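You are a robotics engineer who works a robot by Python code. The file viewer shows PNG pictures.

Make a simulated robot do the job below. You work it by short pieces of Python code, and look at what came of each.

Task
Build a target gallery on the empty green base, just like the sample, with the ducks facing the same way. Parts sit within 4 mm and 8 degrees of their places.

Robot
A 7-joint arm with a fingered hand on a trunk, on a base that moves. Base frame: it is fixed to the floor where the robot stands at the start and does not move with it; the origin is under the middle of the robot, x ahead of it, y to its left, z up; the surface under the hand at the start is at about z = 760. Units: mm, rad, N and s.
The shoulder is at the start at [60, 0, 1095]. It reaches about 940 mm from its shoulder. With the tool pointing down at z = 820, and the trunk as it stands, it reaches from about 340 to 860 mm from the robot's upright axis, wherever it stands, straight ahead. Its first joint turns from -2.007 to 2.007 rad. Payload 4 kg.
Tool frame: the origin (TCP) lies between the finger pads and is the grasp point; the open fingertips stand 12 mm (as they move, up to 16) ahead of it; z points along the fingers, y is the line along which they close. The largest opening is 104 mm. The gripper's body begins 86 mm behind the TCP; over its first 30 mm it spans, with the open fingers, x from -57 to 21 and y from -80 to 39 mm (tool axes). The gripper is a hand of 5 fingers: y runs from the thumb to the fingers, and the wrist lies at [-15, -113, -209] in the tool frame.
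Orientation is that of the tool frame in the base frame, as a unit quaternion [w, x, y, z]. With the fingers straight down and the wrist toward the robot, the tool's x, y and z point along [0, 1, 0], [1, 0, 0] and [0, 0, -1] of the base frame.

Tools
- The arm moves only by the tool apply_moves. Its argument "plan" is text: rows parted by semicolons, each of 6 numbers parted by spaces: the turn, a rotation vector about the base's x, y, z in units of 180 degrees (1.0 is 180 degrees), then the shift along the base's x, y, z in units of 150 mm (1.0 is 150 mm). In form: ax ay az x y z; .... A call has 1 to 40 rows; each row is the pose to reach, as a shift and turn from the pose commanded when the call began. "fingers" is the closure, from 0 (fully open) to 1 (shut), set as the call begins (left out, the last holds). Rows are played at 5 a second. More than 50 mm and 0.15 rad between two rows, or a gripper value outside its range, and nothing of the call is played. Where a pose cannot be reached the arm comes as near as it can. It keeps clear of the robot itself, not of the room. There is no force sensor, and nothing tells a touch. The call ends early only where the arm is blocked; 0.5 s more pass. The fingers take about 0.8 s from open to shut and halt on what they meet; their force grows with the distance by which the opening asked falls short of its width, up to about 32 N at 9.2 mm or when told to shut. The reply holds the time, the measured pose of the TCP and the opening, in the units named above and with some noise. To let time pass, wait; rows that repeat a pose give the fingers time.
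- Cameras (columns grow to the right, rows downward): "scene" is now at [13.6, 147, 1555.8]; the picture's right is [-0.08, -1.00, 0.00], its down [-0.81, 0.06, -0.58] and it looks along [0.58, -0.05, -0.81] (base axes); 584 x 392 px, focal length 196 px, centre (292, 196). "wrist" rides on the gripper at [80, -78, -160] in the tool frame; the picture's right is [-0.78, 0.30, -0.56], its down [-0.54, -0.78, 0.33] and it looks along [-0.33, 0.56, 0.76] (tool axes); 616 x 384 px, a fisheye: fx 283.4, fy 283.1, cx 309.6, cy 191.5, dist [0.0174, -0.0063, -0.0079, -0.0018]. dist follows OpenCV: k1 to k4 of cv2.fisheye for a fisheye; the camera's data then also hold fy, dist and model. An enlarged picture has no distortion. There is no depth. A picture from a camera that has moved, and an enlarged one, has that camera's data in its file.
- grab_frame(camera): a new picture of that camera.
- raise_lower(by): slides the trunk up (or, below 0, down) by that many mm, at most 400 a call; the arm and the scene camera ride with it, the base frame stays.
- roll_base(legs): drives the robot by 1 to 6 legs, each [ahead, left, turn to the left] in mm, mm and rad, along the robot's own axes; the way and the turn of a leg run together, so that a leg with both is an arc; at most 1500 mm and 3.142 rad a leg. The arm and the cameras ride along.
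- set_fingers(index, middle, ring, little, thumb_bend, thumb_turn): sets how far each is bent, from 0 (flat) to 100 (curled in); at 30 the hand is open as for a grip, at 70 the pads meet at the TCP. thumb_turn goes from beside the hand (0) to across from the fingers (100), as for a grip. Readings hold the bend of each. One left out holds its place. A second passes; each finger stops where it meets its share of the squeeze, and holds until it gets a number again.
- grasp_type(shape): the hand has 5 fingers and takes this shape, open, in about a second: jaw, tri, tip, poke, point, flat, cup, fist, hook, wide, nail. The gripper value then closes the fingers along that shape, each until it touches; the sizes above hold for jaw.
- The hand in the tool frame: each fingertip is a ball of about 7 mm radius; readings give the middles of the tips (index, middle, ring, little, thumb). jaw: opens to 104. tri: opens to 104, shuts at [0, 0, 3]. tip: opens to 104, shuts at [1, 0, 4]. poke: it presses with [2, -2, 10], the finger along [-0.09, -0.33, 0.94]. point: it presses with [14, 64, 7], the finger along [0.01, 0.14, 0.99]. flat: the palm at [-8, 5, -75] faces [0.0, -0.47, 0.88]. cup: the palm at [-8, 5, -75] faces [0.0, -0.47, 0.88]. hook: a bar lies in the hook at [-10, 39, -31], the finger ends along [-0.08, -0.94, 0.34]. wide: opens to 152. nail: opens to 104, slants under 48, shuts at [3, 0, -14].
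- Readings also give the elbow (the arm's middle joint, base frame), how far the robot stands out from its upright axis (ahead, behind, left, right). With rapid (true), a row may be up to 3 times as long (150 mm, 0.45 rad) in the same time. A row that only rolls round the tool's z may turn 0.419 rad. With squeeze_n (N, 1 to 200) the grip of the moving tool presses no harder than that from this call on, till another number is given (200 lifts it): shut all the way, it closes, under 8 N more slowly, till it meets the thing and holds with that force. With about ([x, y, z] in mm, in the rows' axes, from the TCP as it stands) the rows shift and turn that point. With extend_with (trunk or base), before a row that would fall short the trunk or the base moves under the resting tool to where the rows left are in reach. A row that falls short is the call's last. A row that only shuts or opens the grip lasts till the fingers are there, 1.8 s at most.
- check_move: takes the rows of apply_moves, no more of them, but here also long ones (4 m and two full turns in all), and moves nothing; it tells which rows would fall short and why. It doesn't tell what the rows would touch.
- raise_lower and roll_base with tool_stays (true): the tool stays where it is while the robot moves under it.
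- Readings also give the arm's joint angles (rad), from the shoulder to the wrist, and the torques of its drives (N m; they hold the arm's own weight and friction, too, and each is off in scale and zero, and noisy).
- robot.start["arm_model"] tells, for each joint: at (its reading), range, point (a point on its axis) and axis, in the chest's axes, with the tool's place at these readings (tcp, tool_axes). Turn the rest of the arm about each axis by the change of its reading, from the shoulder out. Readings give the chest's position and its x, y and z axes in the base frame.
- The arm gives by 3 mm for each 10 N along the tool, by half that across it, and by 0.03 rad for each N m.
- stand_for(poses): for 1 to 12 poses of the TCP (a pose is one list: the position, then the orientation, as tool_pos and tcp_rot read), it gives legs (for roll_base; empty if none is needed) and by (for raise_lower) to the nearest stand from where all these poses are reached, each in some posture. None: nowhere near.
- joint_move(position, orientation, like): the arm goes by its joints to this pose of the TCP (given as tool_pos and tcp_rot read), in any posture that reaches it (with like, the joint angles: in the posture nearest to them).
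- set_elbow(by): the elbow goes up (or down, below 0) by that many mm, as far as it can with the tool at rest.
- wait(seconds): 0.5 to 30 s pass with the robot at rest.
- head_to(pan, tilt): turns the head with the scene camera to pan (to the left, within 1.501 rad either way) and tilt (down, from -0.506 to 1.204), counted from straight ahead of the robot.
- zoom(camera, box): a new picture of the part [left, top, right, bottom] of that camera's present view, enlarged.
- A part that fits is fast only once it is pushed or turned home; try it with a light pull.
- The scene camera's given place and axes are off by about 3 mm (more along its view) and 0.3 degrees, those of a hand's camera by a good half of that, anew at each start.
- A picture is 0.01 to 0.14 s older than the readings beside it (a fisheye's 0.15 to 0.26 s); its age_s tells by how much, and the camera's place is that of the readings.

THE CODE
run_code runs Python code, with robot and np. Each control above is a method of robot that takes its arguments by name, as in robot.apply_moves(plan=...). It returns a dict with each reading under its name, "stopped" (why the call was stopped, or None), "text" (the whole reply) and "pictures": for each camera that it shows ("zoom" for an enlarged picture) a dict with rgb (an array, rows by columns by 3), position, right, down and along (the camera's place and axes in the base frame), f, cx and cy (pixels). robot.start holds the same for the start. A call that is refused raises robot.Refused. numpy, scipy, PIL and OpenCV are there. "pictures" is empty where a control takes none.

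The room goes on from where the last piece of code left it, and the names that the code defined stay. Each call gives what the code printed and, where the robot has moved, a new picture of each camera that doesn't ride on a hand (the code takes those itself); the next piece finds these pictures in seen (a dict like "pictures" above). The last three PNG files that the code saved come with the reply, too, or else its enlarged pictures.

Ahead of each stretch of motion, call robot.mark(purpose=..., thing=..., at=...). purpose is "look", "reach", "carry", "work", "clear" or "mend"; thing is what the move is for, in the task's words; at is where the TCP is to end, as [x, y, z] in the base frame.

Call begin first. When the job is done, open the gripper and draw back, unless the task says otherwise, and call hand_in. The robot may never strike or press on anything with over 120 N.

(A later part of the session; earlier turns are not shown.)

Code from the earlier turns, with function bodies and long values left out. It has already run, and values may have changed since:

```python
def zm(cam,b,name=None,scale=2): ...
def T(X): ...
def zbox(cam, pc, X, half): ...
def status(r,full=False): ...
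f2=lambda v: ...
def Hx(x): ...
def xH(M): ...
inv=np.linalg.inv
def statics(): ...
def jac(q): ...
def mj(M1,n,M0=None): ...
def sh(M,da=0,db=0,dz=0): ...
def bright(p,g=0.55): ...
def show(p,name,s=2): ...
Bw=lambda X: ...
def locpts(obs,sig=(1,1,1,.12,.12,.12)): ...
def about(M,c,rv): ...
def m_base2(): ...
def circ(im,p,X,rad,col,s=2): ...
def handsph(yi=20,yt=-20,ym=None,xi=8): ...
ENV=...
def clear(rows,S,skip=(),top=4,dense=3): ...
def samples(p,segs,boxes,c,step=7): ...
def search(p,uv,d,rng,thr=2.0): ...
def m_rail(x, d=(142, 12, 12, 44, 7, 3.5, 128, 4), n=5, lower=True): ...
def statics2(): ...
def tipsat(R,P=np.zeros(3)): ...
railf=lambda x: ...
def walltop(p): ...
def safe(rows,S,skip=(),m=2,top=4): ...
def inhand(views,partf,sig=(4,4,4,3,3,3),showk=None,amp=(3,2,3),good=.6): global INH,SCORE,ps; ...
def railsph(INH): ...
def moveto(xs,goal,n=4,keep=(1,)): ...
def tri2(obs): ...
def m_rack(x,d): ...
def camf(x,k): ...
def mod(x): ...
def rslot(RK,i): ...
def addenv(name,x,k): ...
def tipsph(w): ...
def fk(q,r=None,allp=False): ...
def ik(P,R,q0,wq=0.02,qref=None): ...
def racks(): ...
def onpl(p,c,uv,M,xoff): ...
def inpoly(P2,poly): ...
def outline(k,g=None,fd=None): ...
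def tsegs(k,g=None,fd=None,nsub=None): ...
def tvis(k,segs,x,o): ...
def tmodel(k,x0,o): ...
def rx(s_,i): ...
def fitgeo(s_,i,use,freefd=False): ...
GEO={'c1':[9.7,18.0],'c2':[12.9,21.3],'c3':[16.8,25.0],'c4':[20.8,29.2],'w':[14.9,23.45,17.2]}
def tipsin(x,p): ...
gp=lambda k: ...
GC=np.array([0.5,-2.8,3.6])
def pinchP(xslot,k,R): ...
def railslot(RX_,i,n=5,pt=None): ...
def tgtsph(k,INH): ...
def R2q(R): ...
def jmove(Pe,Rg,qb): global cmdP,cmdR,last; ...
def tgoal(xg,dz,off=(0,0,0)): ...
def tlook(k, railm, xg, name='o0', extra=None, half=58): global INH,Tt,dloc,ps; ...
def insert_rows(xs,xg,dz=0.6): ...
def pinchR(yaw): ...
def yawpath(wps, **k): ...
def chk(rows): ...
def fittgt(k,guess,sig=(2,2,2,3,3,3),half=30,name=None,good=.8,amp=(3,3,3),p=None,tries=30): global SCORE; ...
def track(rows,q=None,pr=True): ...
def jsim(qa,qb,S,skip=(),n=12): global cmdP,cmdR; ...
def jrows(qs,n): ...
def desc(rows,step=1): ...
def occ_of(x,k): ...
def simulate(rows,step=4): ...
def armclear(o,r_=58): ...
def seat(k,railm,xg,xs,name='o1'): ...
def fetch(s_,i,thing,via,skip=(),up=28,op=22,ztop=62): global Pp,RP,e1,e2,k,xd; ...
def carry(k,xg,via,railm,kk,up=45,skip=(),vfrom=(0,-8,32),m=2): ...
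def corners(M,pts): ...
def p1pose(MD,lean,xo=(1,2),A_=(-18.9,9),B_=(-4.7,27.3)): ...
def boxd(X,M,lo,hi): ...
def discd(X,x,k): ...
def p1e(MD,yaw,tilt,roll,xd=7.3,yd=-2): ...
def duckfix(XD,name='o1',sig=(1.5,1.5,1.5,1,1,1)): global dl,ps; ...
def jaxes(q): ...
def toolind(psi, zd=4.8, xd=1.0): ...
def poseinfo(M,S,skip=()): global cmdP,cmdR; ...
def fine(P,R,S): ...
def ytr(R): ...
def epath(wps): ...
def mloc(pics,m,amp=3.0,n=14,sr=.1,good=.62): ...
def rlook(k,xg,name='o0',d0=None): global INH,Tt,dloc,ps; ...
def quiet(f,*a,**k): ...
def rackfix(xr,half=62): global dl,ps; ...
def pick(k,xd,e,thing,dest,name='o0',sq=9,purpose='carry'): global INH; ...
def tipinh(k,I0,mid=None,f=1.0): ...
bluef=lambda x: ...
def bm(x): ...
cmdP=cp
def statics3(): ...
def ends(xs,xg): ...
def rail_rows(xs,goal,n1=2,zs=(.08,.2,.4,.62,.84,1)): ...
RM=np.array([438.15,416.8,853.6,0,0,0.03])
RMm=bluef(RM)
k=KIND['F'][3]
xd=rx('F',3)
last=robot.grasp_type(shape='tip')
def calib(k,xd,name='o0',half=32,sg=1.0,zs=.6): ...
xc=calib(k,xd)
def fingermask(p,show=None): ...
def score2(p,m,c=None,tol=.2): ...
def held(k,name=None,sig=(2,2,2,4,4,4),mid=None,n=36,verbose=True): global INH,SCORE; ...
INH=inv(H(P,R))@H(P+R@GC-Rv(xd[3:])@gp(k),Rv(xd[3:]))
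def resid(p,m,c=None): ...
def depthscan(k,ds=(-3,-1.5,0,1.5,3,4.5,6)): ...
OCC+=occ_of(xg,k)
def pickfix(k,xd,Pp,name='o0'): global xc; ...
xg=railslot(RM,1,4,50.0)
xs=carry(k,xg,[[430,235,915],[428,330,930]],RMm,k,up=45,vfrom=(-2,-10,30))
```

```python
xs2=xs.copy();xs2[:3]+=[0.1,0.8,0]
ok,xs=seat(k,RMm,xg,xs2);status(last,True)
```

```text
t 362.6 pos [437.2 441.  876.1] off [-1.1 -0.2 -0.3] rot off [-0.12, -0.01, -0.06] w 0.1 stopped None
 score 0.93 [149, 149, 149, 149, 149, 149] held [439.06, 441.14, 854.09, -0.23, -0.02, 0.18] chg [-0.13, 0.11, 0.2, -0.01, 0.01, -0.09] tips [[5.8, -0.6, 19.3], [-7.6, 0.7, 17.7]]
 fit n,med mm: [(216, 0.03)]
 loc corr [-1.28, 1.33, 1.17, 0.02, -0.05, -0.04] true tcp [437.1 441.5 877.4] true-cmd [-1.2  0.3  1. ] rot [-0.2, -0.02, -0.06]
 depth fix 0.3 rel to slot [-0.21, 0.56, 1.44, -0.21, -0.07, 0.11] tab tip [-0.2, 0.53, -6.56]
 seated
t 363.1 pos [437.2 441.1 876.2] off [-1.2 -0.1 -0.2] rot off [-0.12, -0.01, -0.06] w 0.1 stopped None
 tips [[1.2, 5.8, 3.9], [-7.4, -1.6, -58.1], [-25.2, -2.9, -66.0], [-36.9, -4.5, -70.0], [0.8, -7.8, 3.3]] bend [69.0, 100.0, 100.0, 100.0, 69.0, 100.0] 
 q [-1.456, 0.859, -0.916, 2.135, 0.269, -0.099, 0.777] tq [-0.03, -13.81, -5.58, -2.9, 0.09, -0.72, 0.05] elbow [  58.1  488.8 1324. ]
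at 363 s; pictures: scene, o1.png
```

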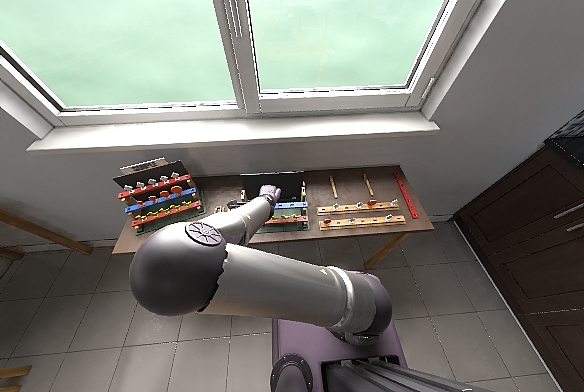

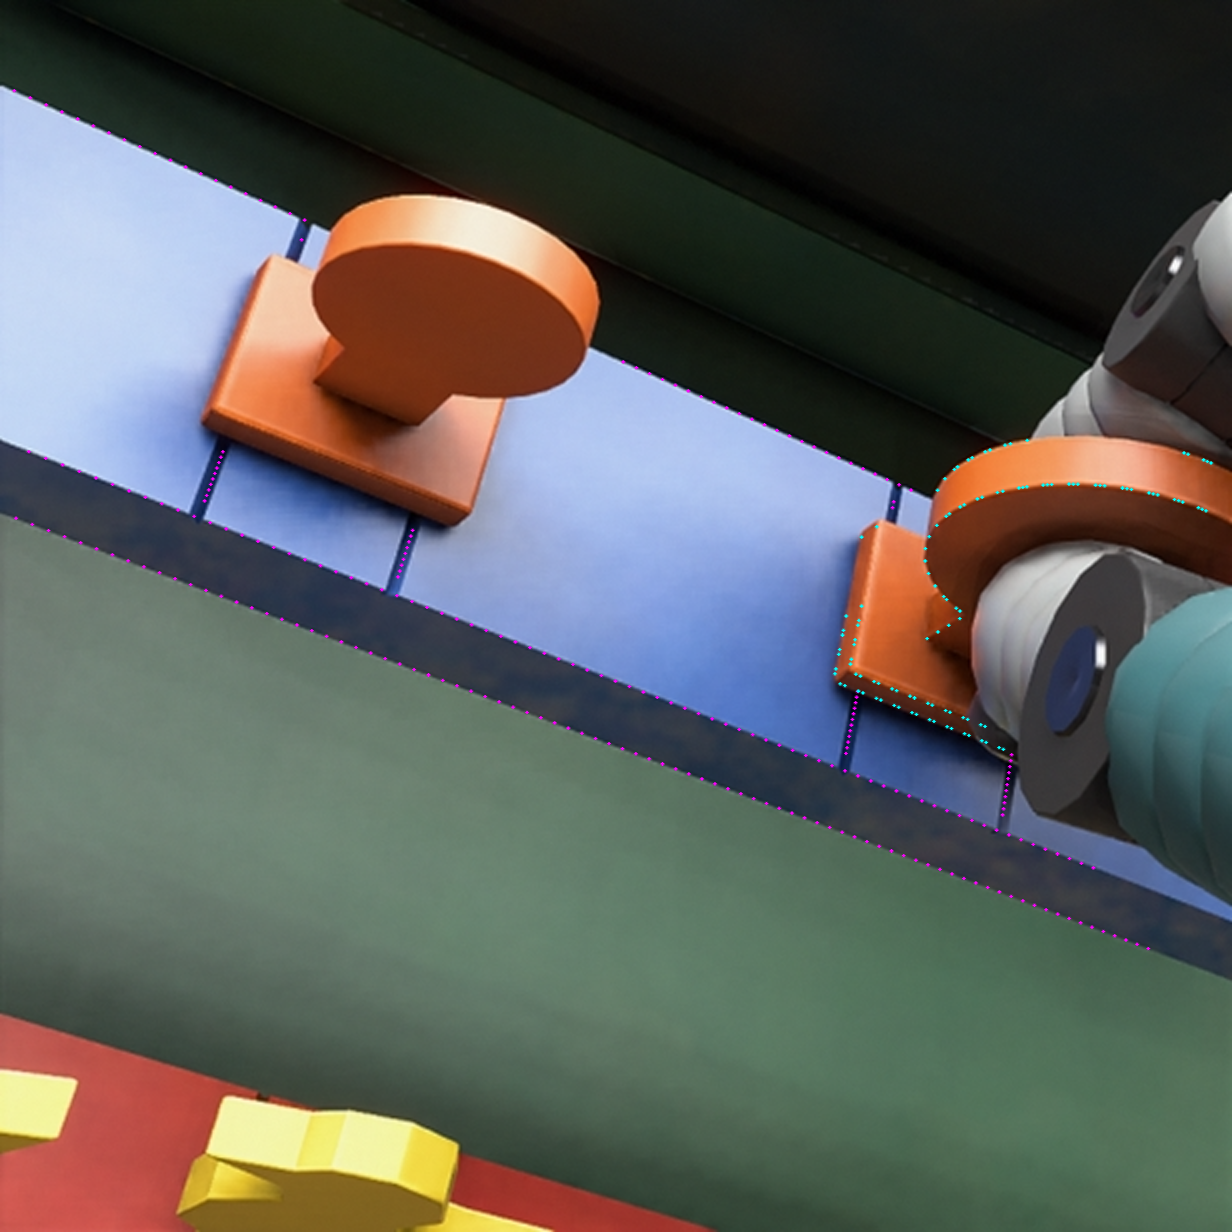

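```python
addenv('C1',xg,k);OCC+=occ_of(xg,k)
fetch('F',0,'third disc',[[412,330,925],[385,225,890]],skip=('C1',),up=30,ztop=45)
status(last,True)
```

```text
clearance [('railM', (10.5, 0.0, [0, -18, 3])), ('rackF', (17.3, 12.7, [0, -18, 3])), ('D1', (28.7, 0.0, [0, -18, 3])), ('D2', (29.4, 1.7, [0, -18, 3]))]
   min [-1.47, 0.44, -0.98, 2.13, -0.36, -0.8, 0.57] max [-0.47, 0.86, -0.6, 2.49, 0.27, -0.05, 0.78] end [-0.47, 0.86, -0.6, 2.44, -0.29, -0.8, 0.65]
   arm clearance (204, 'F0') joint margin [0.48, 0.75, 1.58, 0.17, 2.5, 1.2, 2.23]
t 366.8 pos [380.  191.9 807.5] off [ 0.1 -0.3  0.4] rot off [-0.17, 0.14, -0.06] w 23.6 stopped None
t 367.3 pos [380.  192.1 807.9] off [ 0.1 -0.1  0.8] rot off [-0.17, 0.14, -0.06] w 23.6 stopped None
 loc score 0.46 try 4 fit n,med mm: [(306, 0.11)]
 loc corr [0.65, -0.49, 0.85, 0.02, -0.04, 0.04] true tcp [380.8 192.  808.7] true-cmd [ 0.9 -0.2  1.6] rot [-0.39, -0.1, 0.11]
 calib 0.89 [377.92, 192.09, 778.45, 0.03, 0.03, 0.43, 16.91, 24.85] d [0.44, -0.95, 0.15, 0.03, 0.03, -0.15, -0.04, -0.05] sd [0.22, 0.28, 0.57, 0.27, 0.19, 0.31, 0.11, 0.23]
 err rack [0.93, -0.18, 1.58] err part [0.49, 0.75, 1.57] off [ 0.1 -0.1  0.8]
t 367.3 pos [380.  192.1 807.9] off [ 0.1 -0.1  0.8] rot off [-0.17, 0.14, -0.06] w 23.6 stopped None
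 tips [[0.0, 17.6, 3.6], [-9.0, -3.6, -47.7], [-24.3, -7.1, -55.4], [-36.5, -7.5, -62.5], [0.0, -19.2, 3.3]] bend [61.0, 93.0, 95.0, 96.0, 61.0, 100.0] 
 q [-0.506, 0.871, -0.634, 2.445, -0.293, -0.803, 0.677] tq [0.08, -13.67, -3.34, -0.23, 0.43, -0.65, 0.03] elbow [ 264.6  356.4 1319.5]
at 367 s; pictures: scene, o0.png
```

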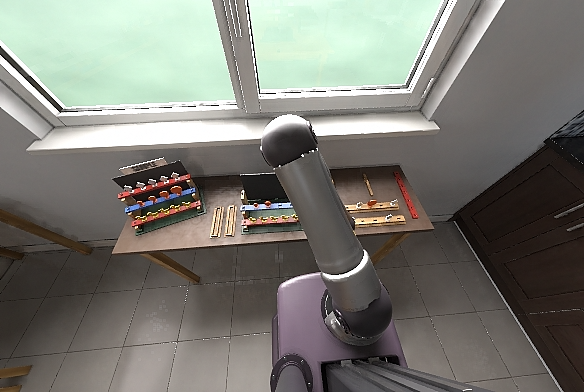

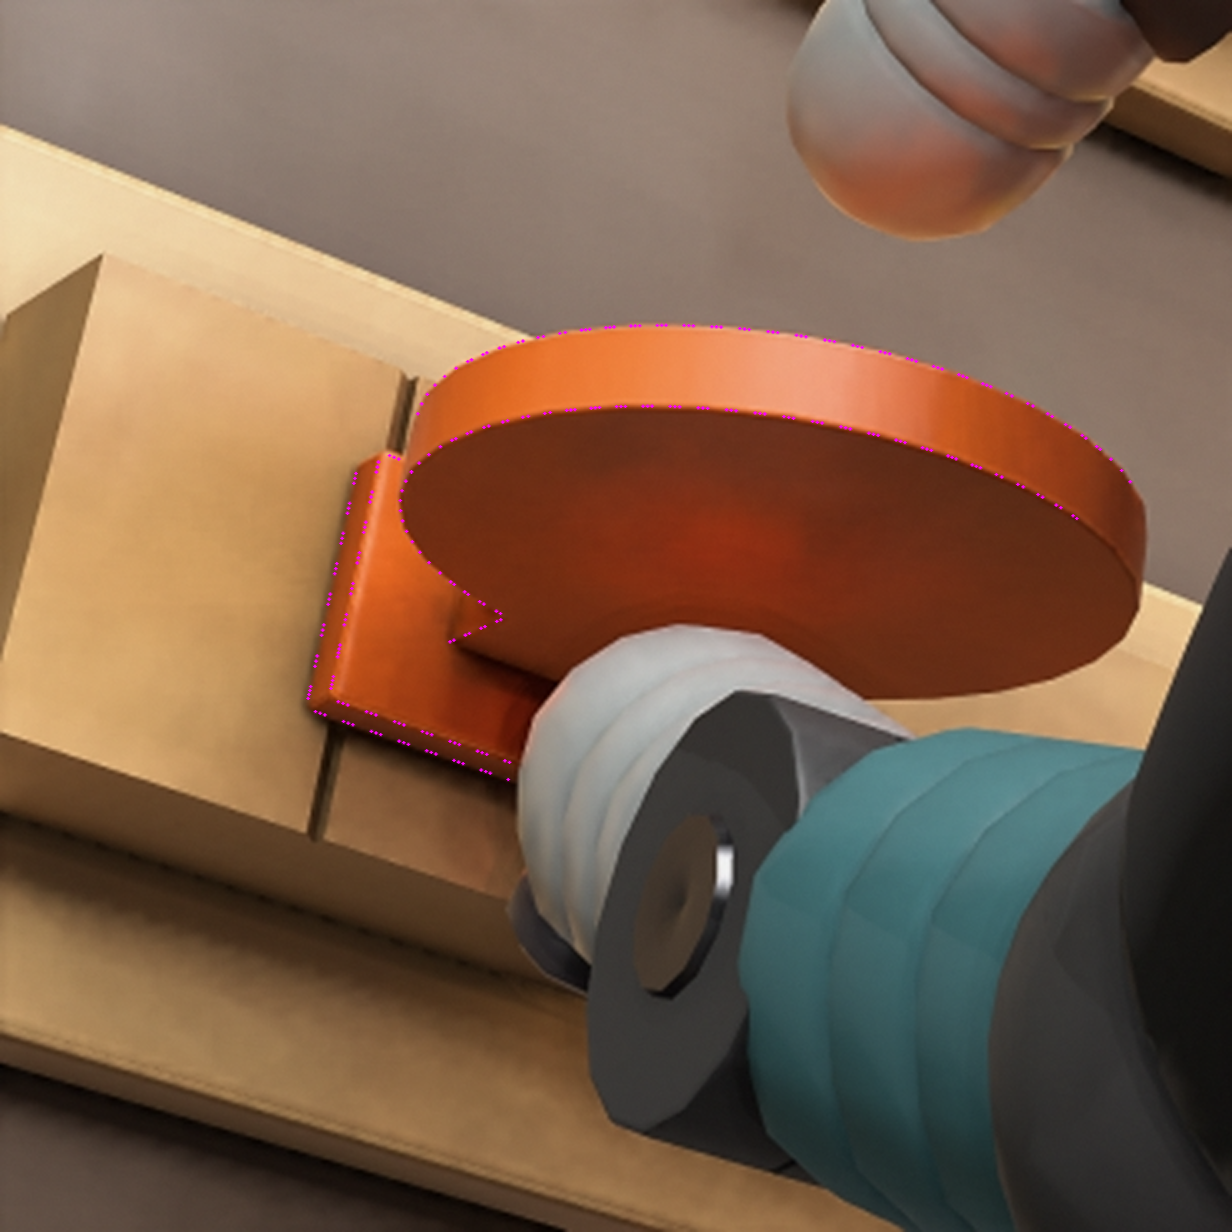

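```python
xg=railslot(RM,2,4,50.0)
x,s=pick(k,xd,np.array([0.5,0.6,0.3]),'third disc',xg[:3]+[0,0,29],name='o1')
ft=np.array(last['fingertips'])
if s>.7 and abs(ft[0,0]-ft[4,0])<3.6:
    del ENV['F0']
    xs=carry(k,xg,[[400,240,915],[420,320,932]],RMm,k,up=45,vfrom=(-2,-10,28));status(last,True)
```

```text
t 369.7 pos [380.1 190.4 807.2] off [ 0.7 -1.1  0.4] rot off [-0.17, 0.14, -0.06] w 1.3 stopped None
 tips [0.7, 5.8, 3.3] [0.4, -8.1, 2.8]
t 371.5 pos [379.5 190.3 827.8] off [ 0.1 -1.2  1. ] rot off [-0.41, 0.03, -0.0] w 0.7 stopped None
 score 0.90 [173, 173, 172, 172, 172, 172] held [378.54, 190.66, 798.65, -0.49, 4.12, -0.84] chg [1.33, 0.15, 0.25, -0.52, 4.1, -1.53] tips [[5.3, -1.4, 26.1], [-8.4, 0.2, 24.6]]
 score 0.9 [0.7, 5.8, 3.3] [0.4, -8.1, 2.8]
 goal [437.2 390.5 896.6] [ 0.1 -8.1 -7.9]
 clearance [('railM', (2.4, 8.7, [1, -4, 32])), ('rackF', (13.3, 0.0, [1, -4, 32])), ('C1', (19.4, 8.7, [10, -1, 3])), ('table', (29.8, 0.0, [1, -4, 32]))]
   min [-1.37, 0.43, -0.99, 2.22, -0.42, -0.69, 0.55] max [-0.53, 0.72, -0.69, 2.49, 0.21, -0.1, 0.68] end [-1.33, 0.72, -0.9, 2.22, 0.21, -0.14, 0.67]
   arm clearance (236, 'C1') joint margin [0.59, 0.74, 1.58, 0.17, 2.44, 1.31, 2.32]
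t 373.7 pos [437.9 388.7 895.8] off [ 0.7 -1.8 -0.8] rot off [-0.38, -0.18, -0.08] w 0.7 stopped None
t 374.2 pos [437.8 388.5 895.9] off [ 0.5 -2.  -0.7] rot off [-0.38, -0.18, -0.08] w 0.7 stopped None
 score 0.89 [169, 169, 169, 169, 169, 169] held [438.97, 389.66, 868.0, -0.46, -0.46, -0.03] chg [-0.1, 0.08, 0.68, -0.18, -0.2, -0.2] tips [[5.5, -1.5, 25.4], [-8.2, 0.1, 24.0]]
 fit n,med mm: [(252, 0.02)]
 loc corr [-1.38, 1.29, 0.83, 0.05, -0.04, -0.09] true tcp [436.7 389.8 896.7] true-cmd [-0.6 -0.8  0.1] rot [-0.23, -0.3, 0.05]
 depth fix -0.4 rel to slot [-0.7, -0.66, 15.54, -0.41, -0.5, -0.15] tab tip [-0.64, -0.72, 7.54]
t 374.2 pos [437.8 388.5 895.9] off [ 0.5 -2.  -0.7] rot off [-0.38, -0.18, -0.08] w 0.7 stopped None
 tips [[0.7, 5.8, 3.3], [-8.6, -1.6, -58.2], [-25.3, -5.1, -64.4], [-36.9, -5.9, -71.1], [0.4, -8.1, 2.8]] bend [70.0, 100.0, 100.0, 100.0, 69.0, 100.0] 
 q [-1.337, 0.71, -0.906, 2.222, 0.22, -0.145, 0.651] tq [0.23, -12.84, -4.71, -3.48, 0.08, -0.84, 0.03] elbow [  83.1  450.1 1360.8]
at 374 s; pictures: scene, o1.png, o0.png
```

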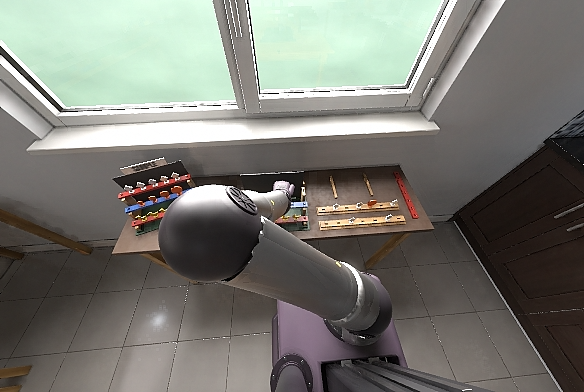

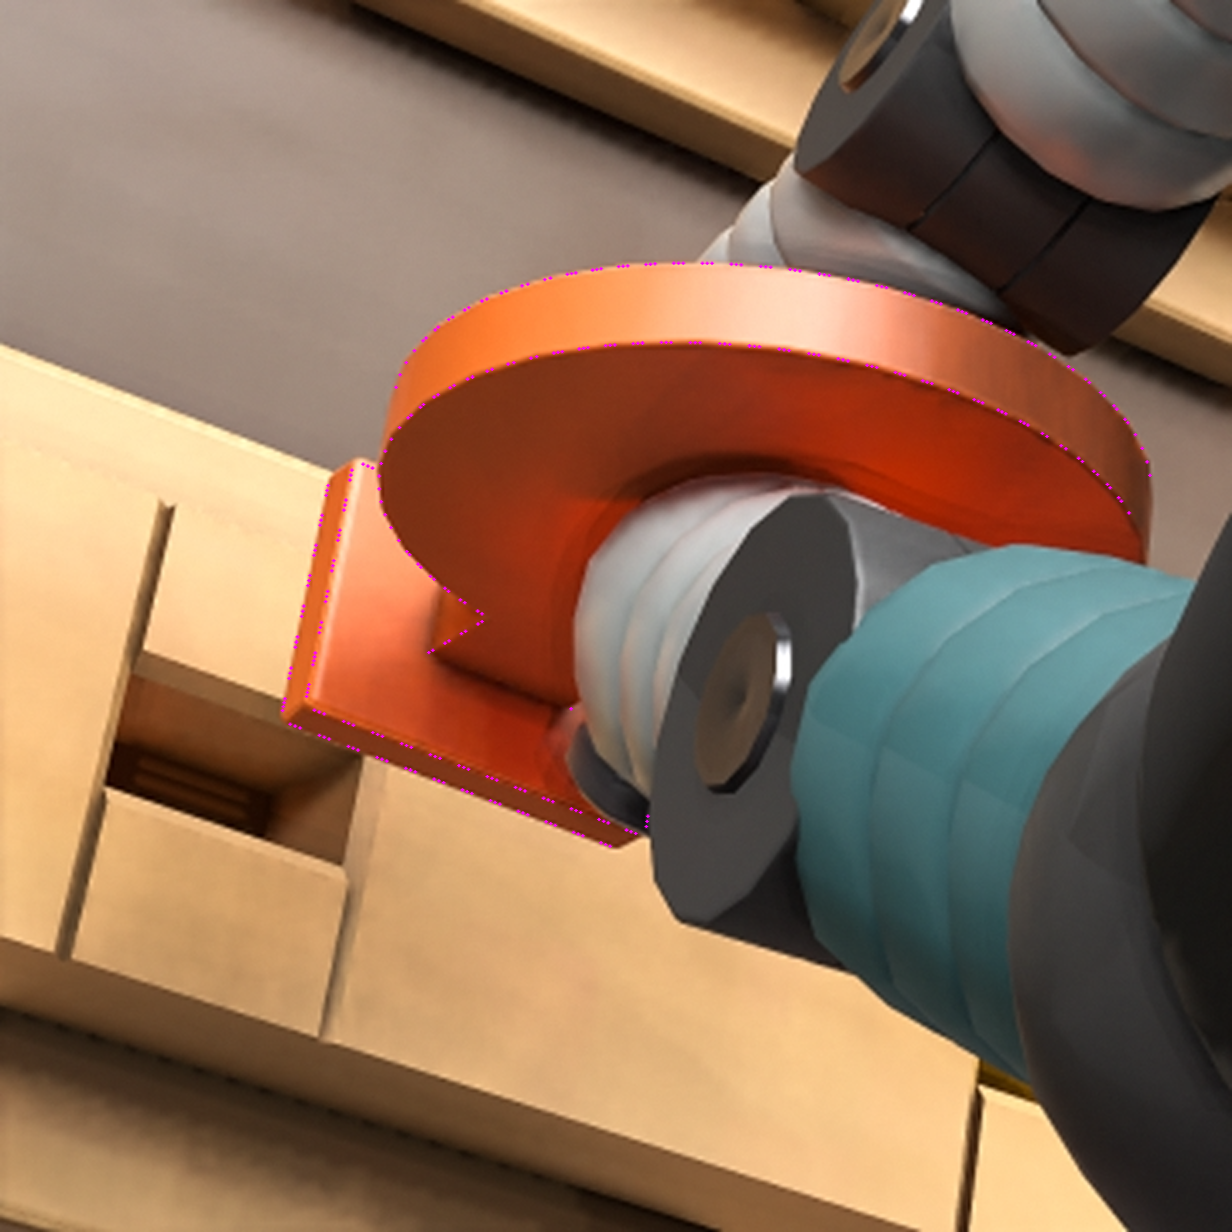

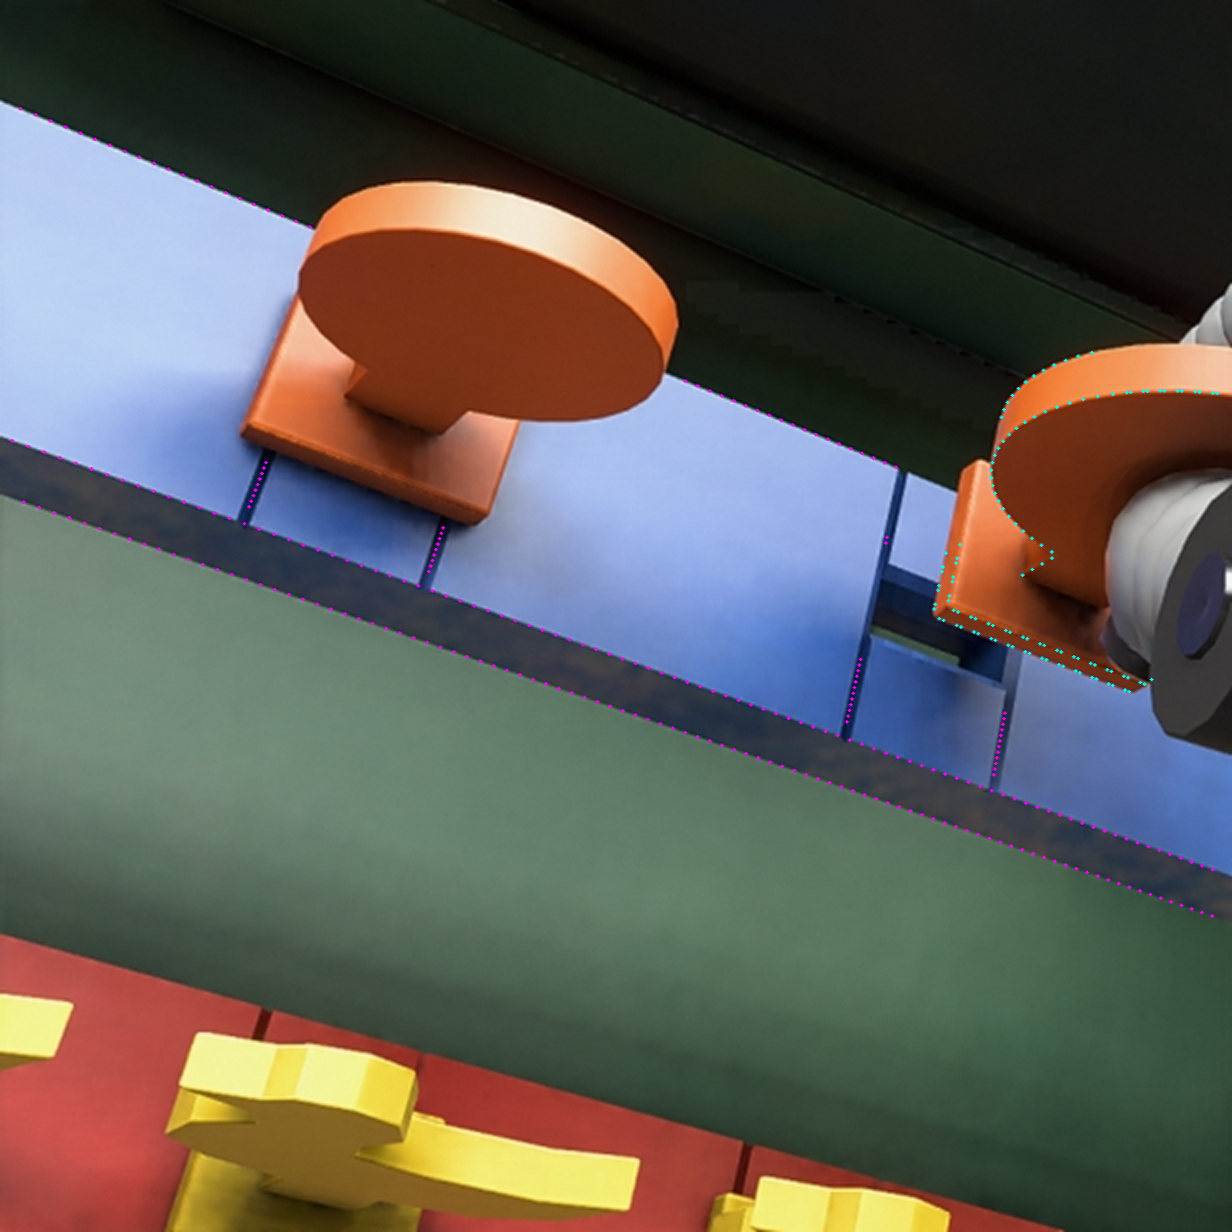

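```python
xs2=xs.copy();xs2[:3]+=[0.1,0.7,0]
ok,xs=seat(k,RMm,xg,xs2);status(last,True)
if ok:
    addenv('C2',xg,k);OCC+=occ_of(xg,k)
    fetch('B',4,'largest disc',[[425,290,930],[450,20,885]],skip=('C2',),up=32,ztop=50)
    status(last,True)
```

```text
t 375.9 pos [437.9 389.3 881.6] off [-0.2 -1.   0.3] rot off [-0.16, -0.29, -0.34] w 0.7 stopped None
 score 0.90 [173, 173, 173, 173, 173, 173] held [438.48, 390.5, 854.05, -0.13, -0.33, -0.36] chg [0.4, -0.21, 0.21, -0.15, -0.41, -0.17] tips [[5.5, -1.5, 24.8], [-8.1, -0.6, 24.0]]
 fit n,med mm: [(230, 0.02)]
 loc corr [-0.9, 0.99, 0.19, 0.01, -0.05, 0.02] true tcp [436.6 390.1 881.6] true-cmd [-1.5 -0.2  0.3] rot [-0.21, -0.27, -0.15]
 depth fix -0.4 rel to slot [-0.71, -0.16, 0.94, -0.12, -0.38, -0.37] tab tip [-0.66, -0.17, -7.06]
 seated
t 376.4 pos [437.7 389.3 881.6] off [-0.3 -1.1  0.3] rot off [-0.26, -0.22, -0.19] w 0.6 stopped None
 tips [[0.7, 5.8, 3.3], [-8.6, -1.6, -58.2], [-25.3, -5.1, -64.4], [-36.9, -5.9, -71.1], [-0.2, -7.8, 2.4]] bend [70.0, 100.0, 100.0, 100.0, 69.0, 100.0] 
 q [-1.286, 0.738, -0.848, 2.217, 0.222, -0.182, 0.665] tq [-0.04, -12.47, -3.85, -2.37, 0.03, -0.41, 0.03] elbow [  94.7  453.2 1354.9]
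 clearance [('railM', (15.9, 1.7, [0, -18, 3])), ('rackB', (21.3, 15.7, [0, -18, 3])), ('pinR', (29.5, 5.3, [1, 27, -5])), ('sideRt', (30.1, 5.3, [0, 18, 4]))]
   min [-1.31, 0.37, -0.93, 1.93, -1.19, -0.6, 0.5] max [0.42, 0.85, -0.32, 2.34, 0.21, -0.11, 0.9] end [0.42, 0.85, -0.34, 1.93, -1.04, -0.6, 0.74]
   arm clearance (195, 'F5') joint margin [0.64, 0.68, 1.64, 0.31, 1.67, 1.41, 2.11]
t 381.3 pos [454.2 -29.2 812.6] off [-2.9 -2.1  1.5] rot off [-0.15, -0.03, -0.15] w 24.3 stopped None
t 381.8 pos [454.2 -29.1 812.6] off [-2.9 -2.   1.5] rot off [-0.15, -0.03, -0.15] w 24.3 stopped None
 loc score 0.41 try 0 fit n,med mm: [(318, 0.1)]
 loc corr [-0.49, 1.58, 1.68, 0.03, -0.11, -0.07] true tcp [453.9 -27.1 813.7] true-cmd [-3.1 -0.   2.6] rot [-0.16, -0.21, -0.08]
 calib 0.87 [454.86, -26.35, 778.41, -0.1, 0.06, 0.46, 20.98, 29.05] d [0.23, -0.15, 0.11, -0.1, 0.06, -0.14, 0.03, 0.15] sd [0.22, 0.27, 0.56, 0.21, 0.19, 0.17, 0.12, 0.27]
 err rack [-3.14, -0.0, 2.6] err part [-3.39, 0.09, 2.43] off [-2.9 -2.   1.5]
t 381.8 pos [454.2 -29.1 812.6] off [-2.9 -2.   1.5] rot off [-0.15, -0.03, -0.15] w 24.3 stopped None
 tips [[0.4, 17.9, 3.9], [-9.1, -4.4, -46.6], [-24.4, -7.3, -55.6], [-36.5, -8.2, -61.8], [0.4, -19.0, 3.4]] bend [61.0, 93.0, 95.0, 96.0, 61.0, 100.0] 
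 q [0.37, 0.857, -0.4, 1.95, -1.023, -0.641, 0.756] tq [0.18, -17.5, -2.56, -3.6, 0.4, -0.65, 0.05] elbow [ 278.2  133.6 1325.6]
at 382 s; pictures: scene, o1.png, o0.png
```

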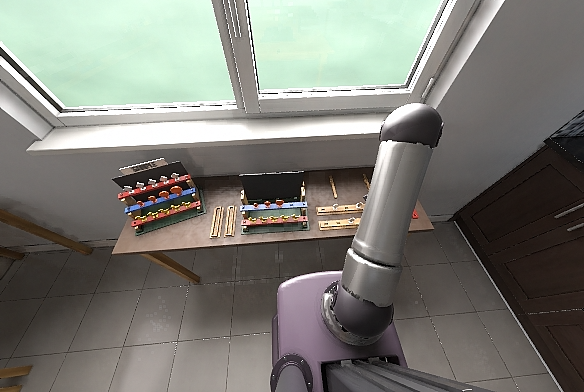

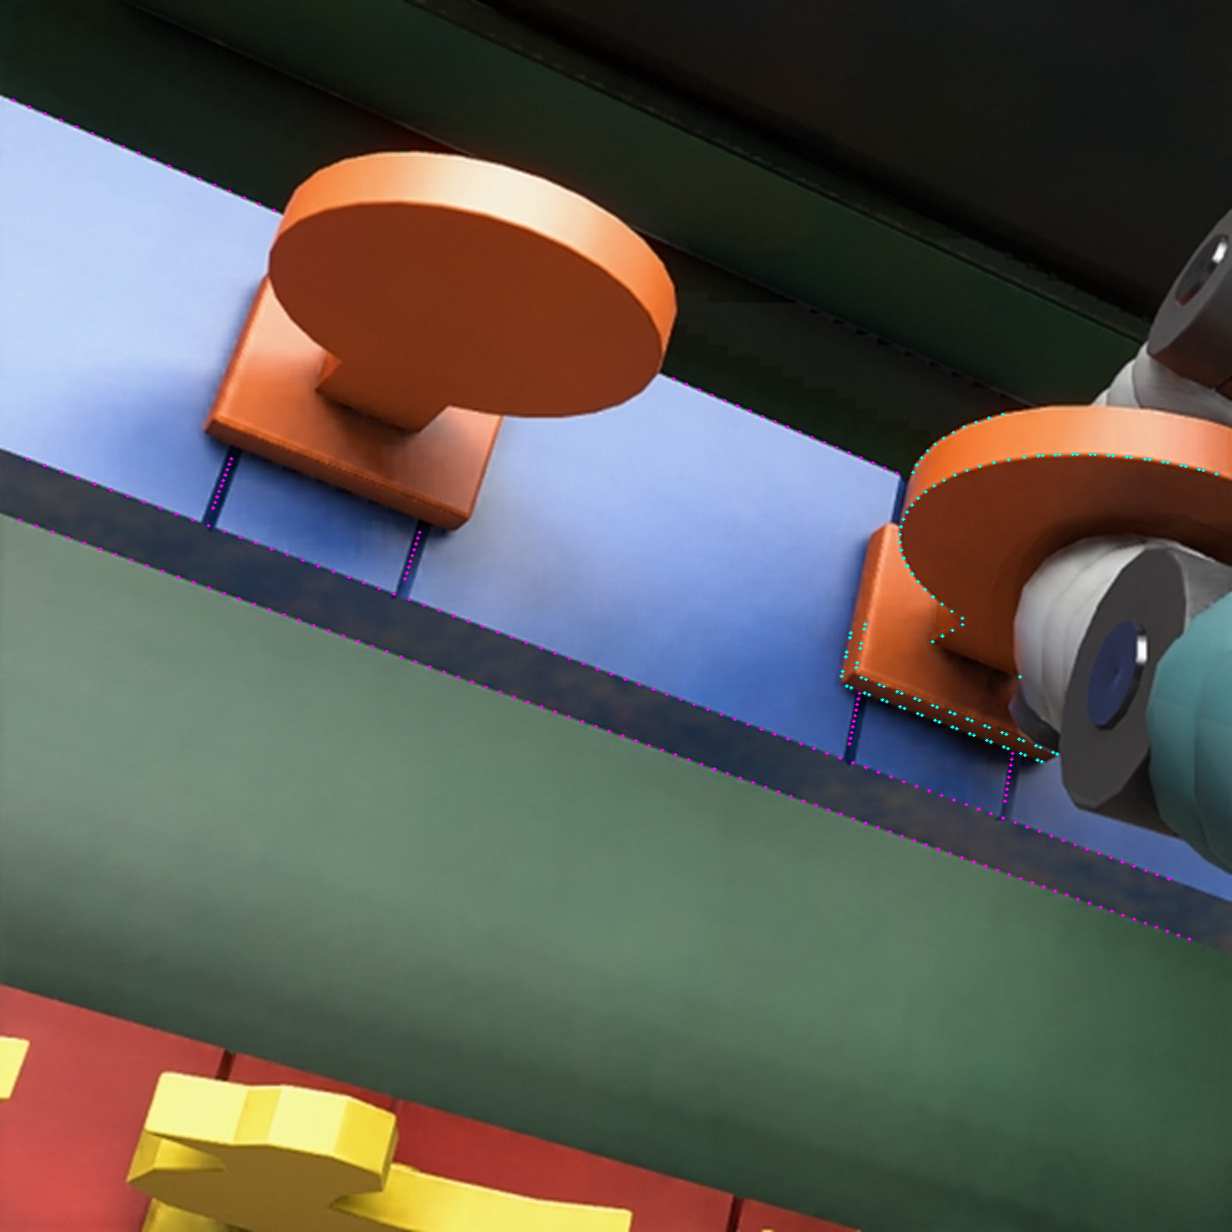

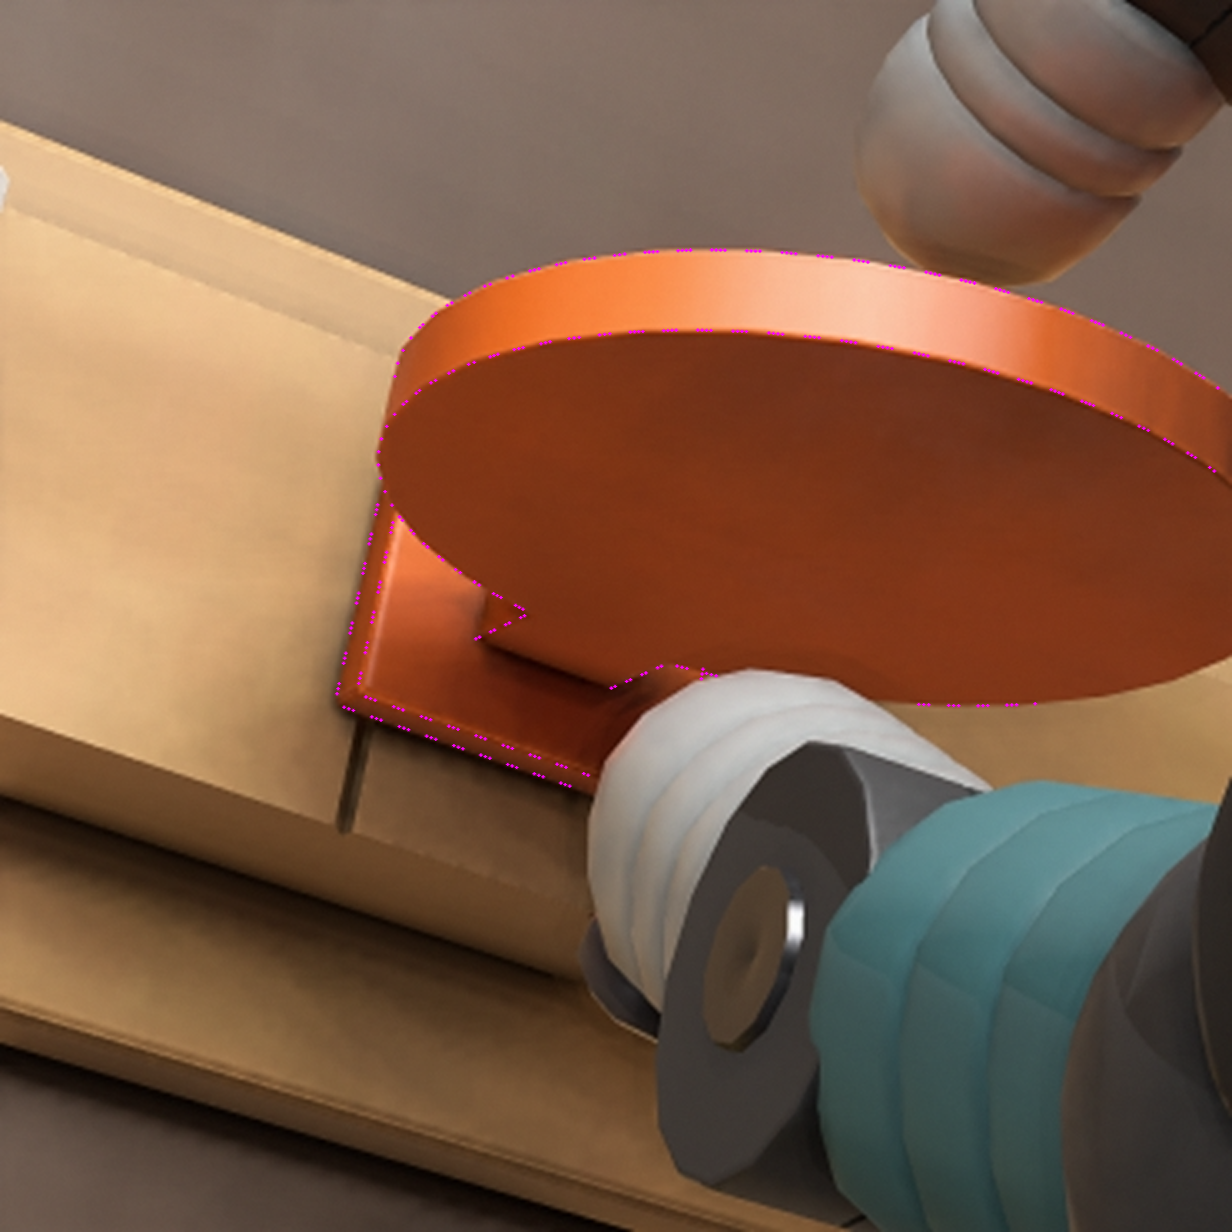

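```python
sc=robot.grab_frame(camera='scene')['pictures']['scene']
pz=zm('scene',[112,150,212,217+20],'o1');pz=zm('scene',[225,160,325,237],'o2')
xg=railslot(RM,3,4,50.0)
x,s=pick(k,xd,np.array([-1.8,0.8,0.0]),'largest disc',xg[:3]+[0,0,34],name='o0')
poseinfo(Hx(xg+[0,0,0.5,0,0,0])@inv(INH),tipsph(22),skip=('railM',))
```

```text
t 383.1 pos [456.4 -28.5 812.2] off [-2.5 -0.6  1.1] rot off [-0.15, -0.03, -0.15] w 0.2 stopped None
 tips [1.0, 7.7, 5.4] [-0.6, -9.9, 3.0]
t 384.8 pos [458.8 -29.1 832.4] off [-0.1 -1.2  1.3] rot off [-0.15, -0.03, -0.15] w 2.5 stopped None
 score 0.86 [173, 171, 171, 171, 171, 171] held [456.77, -28.61, 798.73, -0.02, 4.08, 1.74] chg [0.59, 0.79, 0.09, 0.01, 4.11, 1.14] tips [[5.8, -1.1, 29.9], [-9.3, 1.0, 29.9]]
 score 0.86 [1.7, 5.7, 3.7] [1.0, -9.4, 1.5]
 clearance [('pinR', (24.7, 0.0, [-27, 30, -34])), ('C2', (27.7, 0.0, [0, -18, 3])), ('sideRt', (28.7, 0.0, [-27, 30, -34])), ('D4', (36.7, 0.0, [0, -18, 3])), ('D3', (37.8, 0.0, [0, -18, 3]))]
at 385 s; pictures: scene, o1.png, o2.png, o0.png
```

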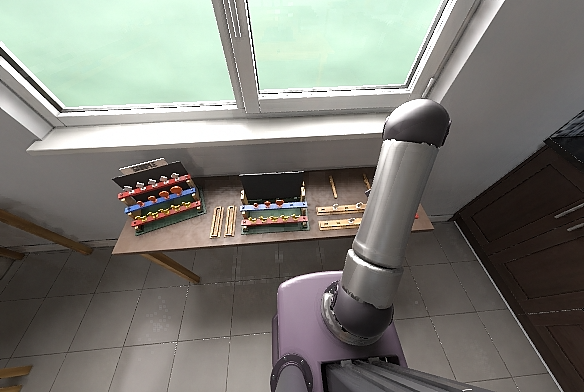

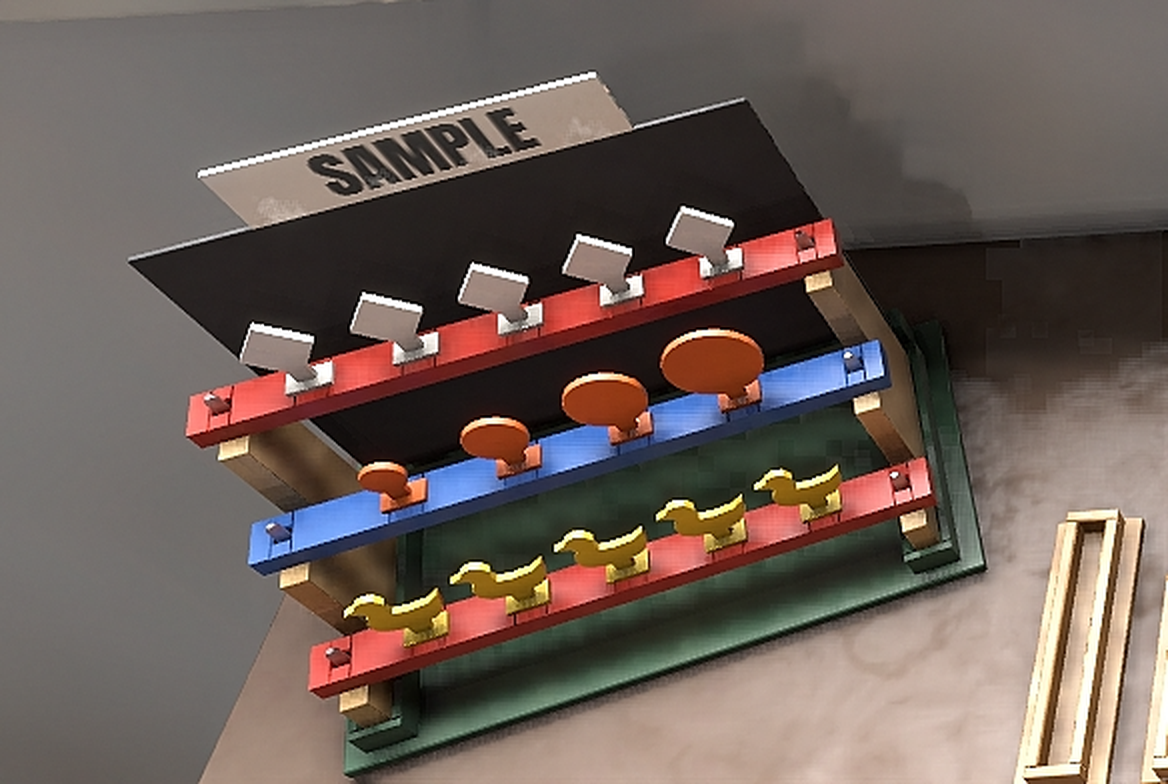

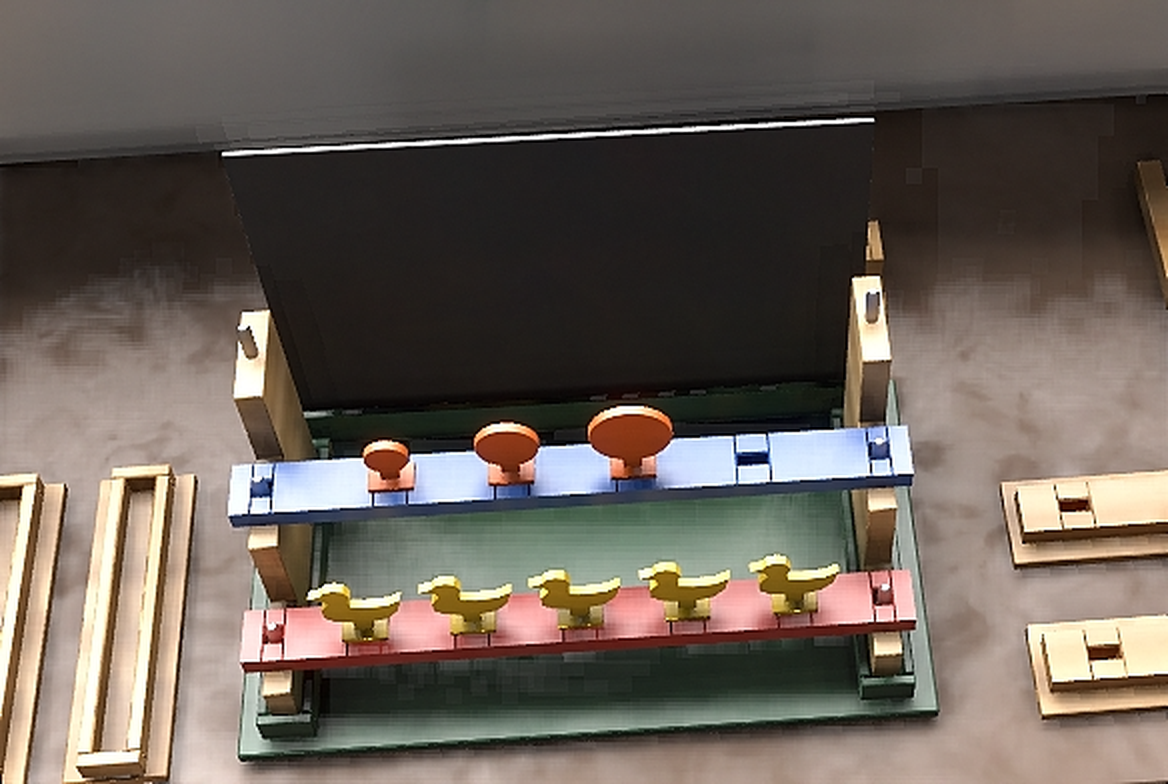

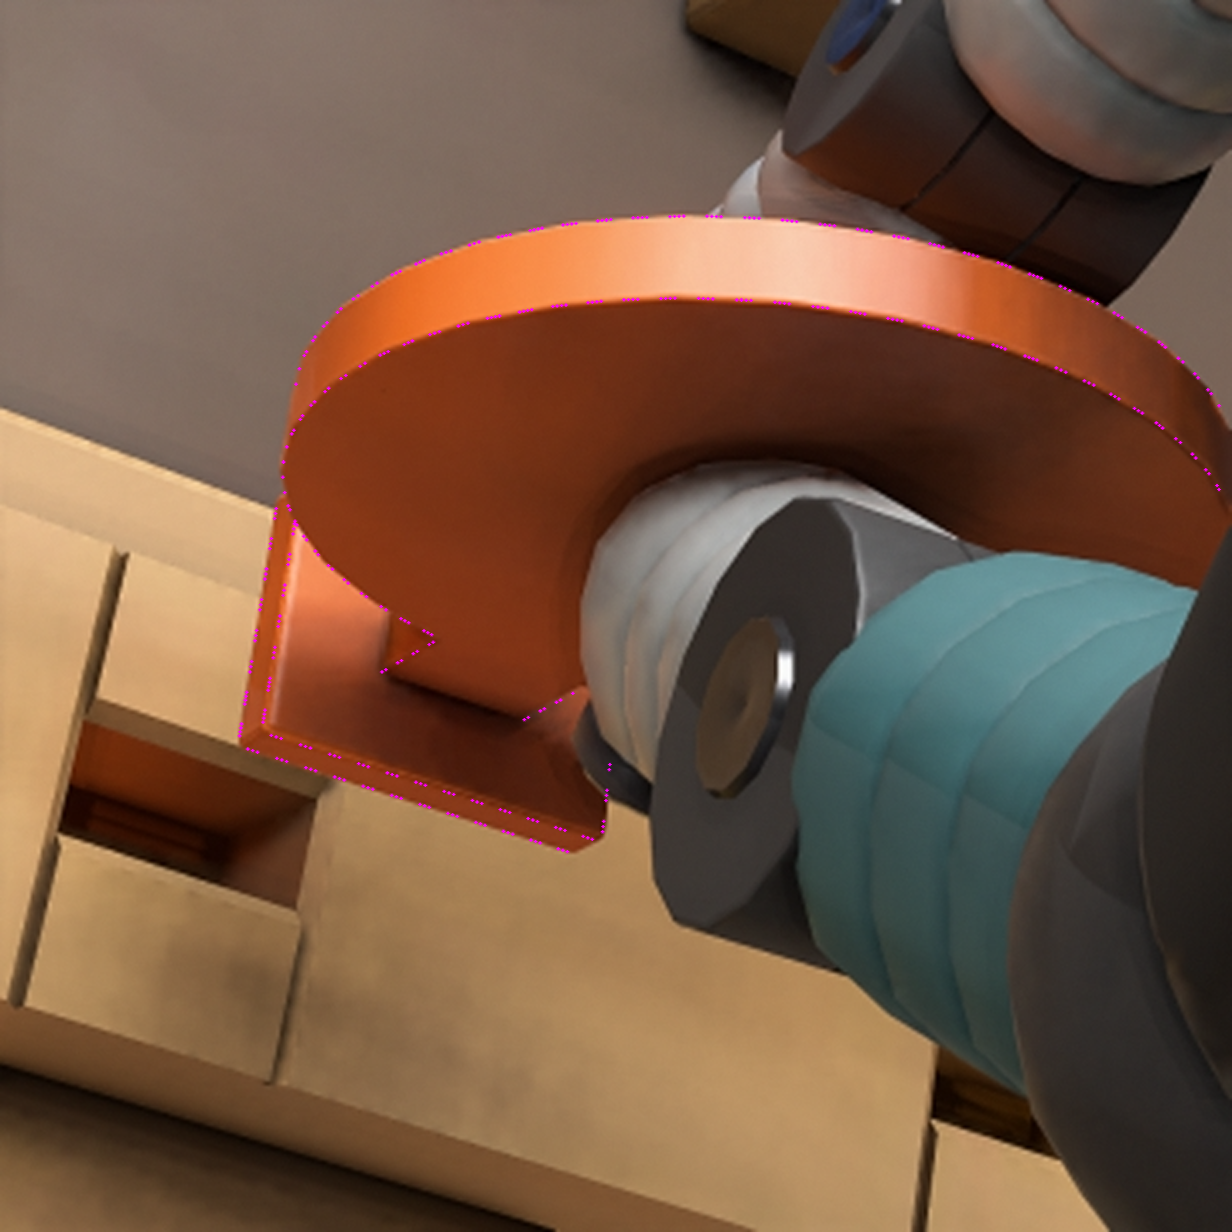

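```python
del ENV['B4']
xs=carry(k,xg,[[440,130,915],[432,285,932]],RMm,k,up=45,vfrom=(-1,-6,26));status(last,True)
sc=robot.grab_frame(camera='scene')['pictures']['scene'];pr=zm('scene',zbox('scene',sc,[524,-232,772],48),'o1')
```

```text
goal [437.6 340.1 900.8] [ -0.2  -8.2 -10.6]
 clearance [('railM', (2.4, 12.7, [1, -5, 36])), ('C2', (11.2, 12.7, [15, -3, 2])), ('rackB', (13.2, 0.0, [1, -5, 36])), ('sideRt', (18.8, 9.7, [1, -5, 36]))]
   min [-1.21, 0.37, -0.92, 1.95, -1.25, -0.58, 0.31] max [0.37, 0.76, -0.39, 2.37, 0.37, -0.16, 0.96] end [-1.16, 0.61, -0.82, 2.28, 0.37, -0.22, 0.38]
   arm clearance (228, 'F5') joint margin [0.75, 0.69, 1.64, 0.28, 1.61, 1.43, 2.04]
t 388.8 pos [438.8 340.2 900.2] off [ 1.2  0.  -0.6] rot off [-0.21, -0.07, -0.14] w 1.5 stopped None
t 389.3 pos [438.4 340.2 900.3] off [ 0.8  0.1 -0.5] rot off [-0.21, -0.07, -0.14] w 1.5 stopped None
 score 0.89 [185, 183, 183, 183, 183, 183] held [440.93, 343.21, 867.79, 0.13, -1.83, -4.21] chg [1.01, 0.91, 0.02, 0.38, -1.58, -4.15] tips [[5.8, -1.5, 29.8], [-7.6, -1.1, 28.4]]
 fit n,med mm: [(235, 0.02)]
 loc corr [-1.44, 0.29, -0.29, 0.05, -0.04, -0.01] true tcp [437.8 341.1 900.2] true-cmd [ 0.1  0.9 -0.6] rot [-0.21, -0.29, -0.11]
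 depth fix 0.2 rel to slot [1.42, 1.63, 13.71, 0.17, -1.87, -4.26] tab tip [1.68, 1.64, 5.72]
t 389.3 pos [438.4 340.2 900.3] off [ 0.8  0.1 -0.5] rot off [-0.21, -0.07, -0.14] w 1.5 stopped None
 tips [[1.7, 5.7, 3.7], [-7.6, -2.4, -59.0], [-25.2, -4.0, -65.9], [-37.2, -5.1, -70.4], [0.5, -7.7, 3.5]] bend [70.0, 100.0, 100.0, 100.0, 69.0, 100.0] 
 q [-1.159, 0.609, -0.819, 2.281, 0.394, -0.22, 0.361] tq [0.02, -11.62, -3.65, -3.6, 0.09, -0.96, 0.05] elbow [ 107.8  408.6 1381.4]
at 389 s; pictures: scene, o0.png, o1.png
```

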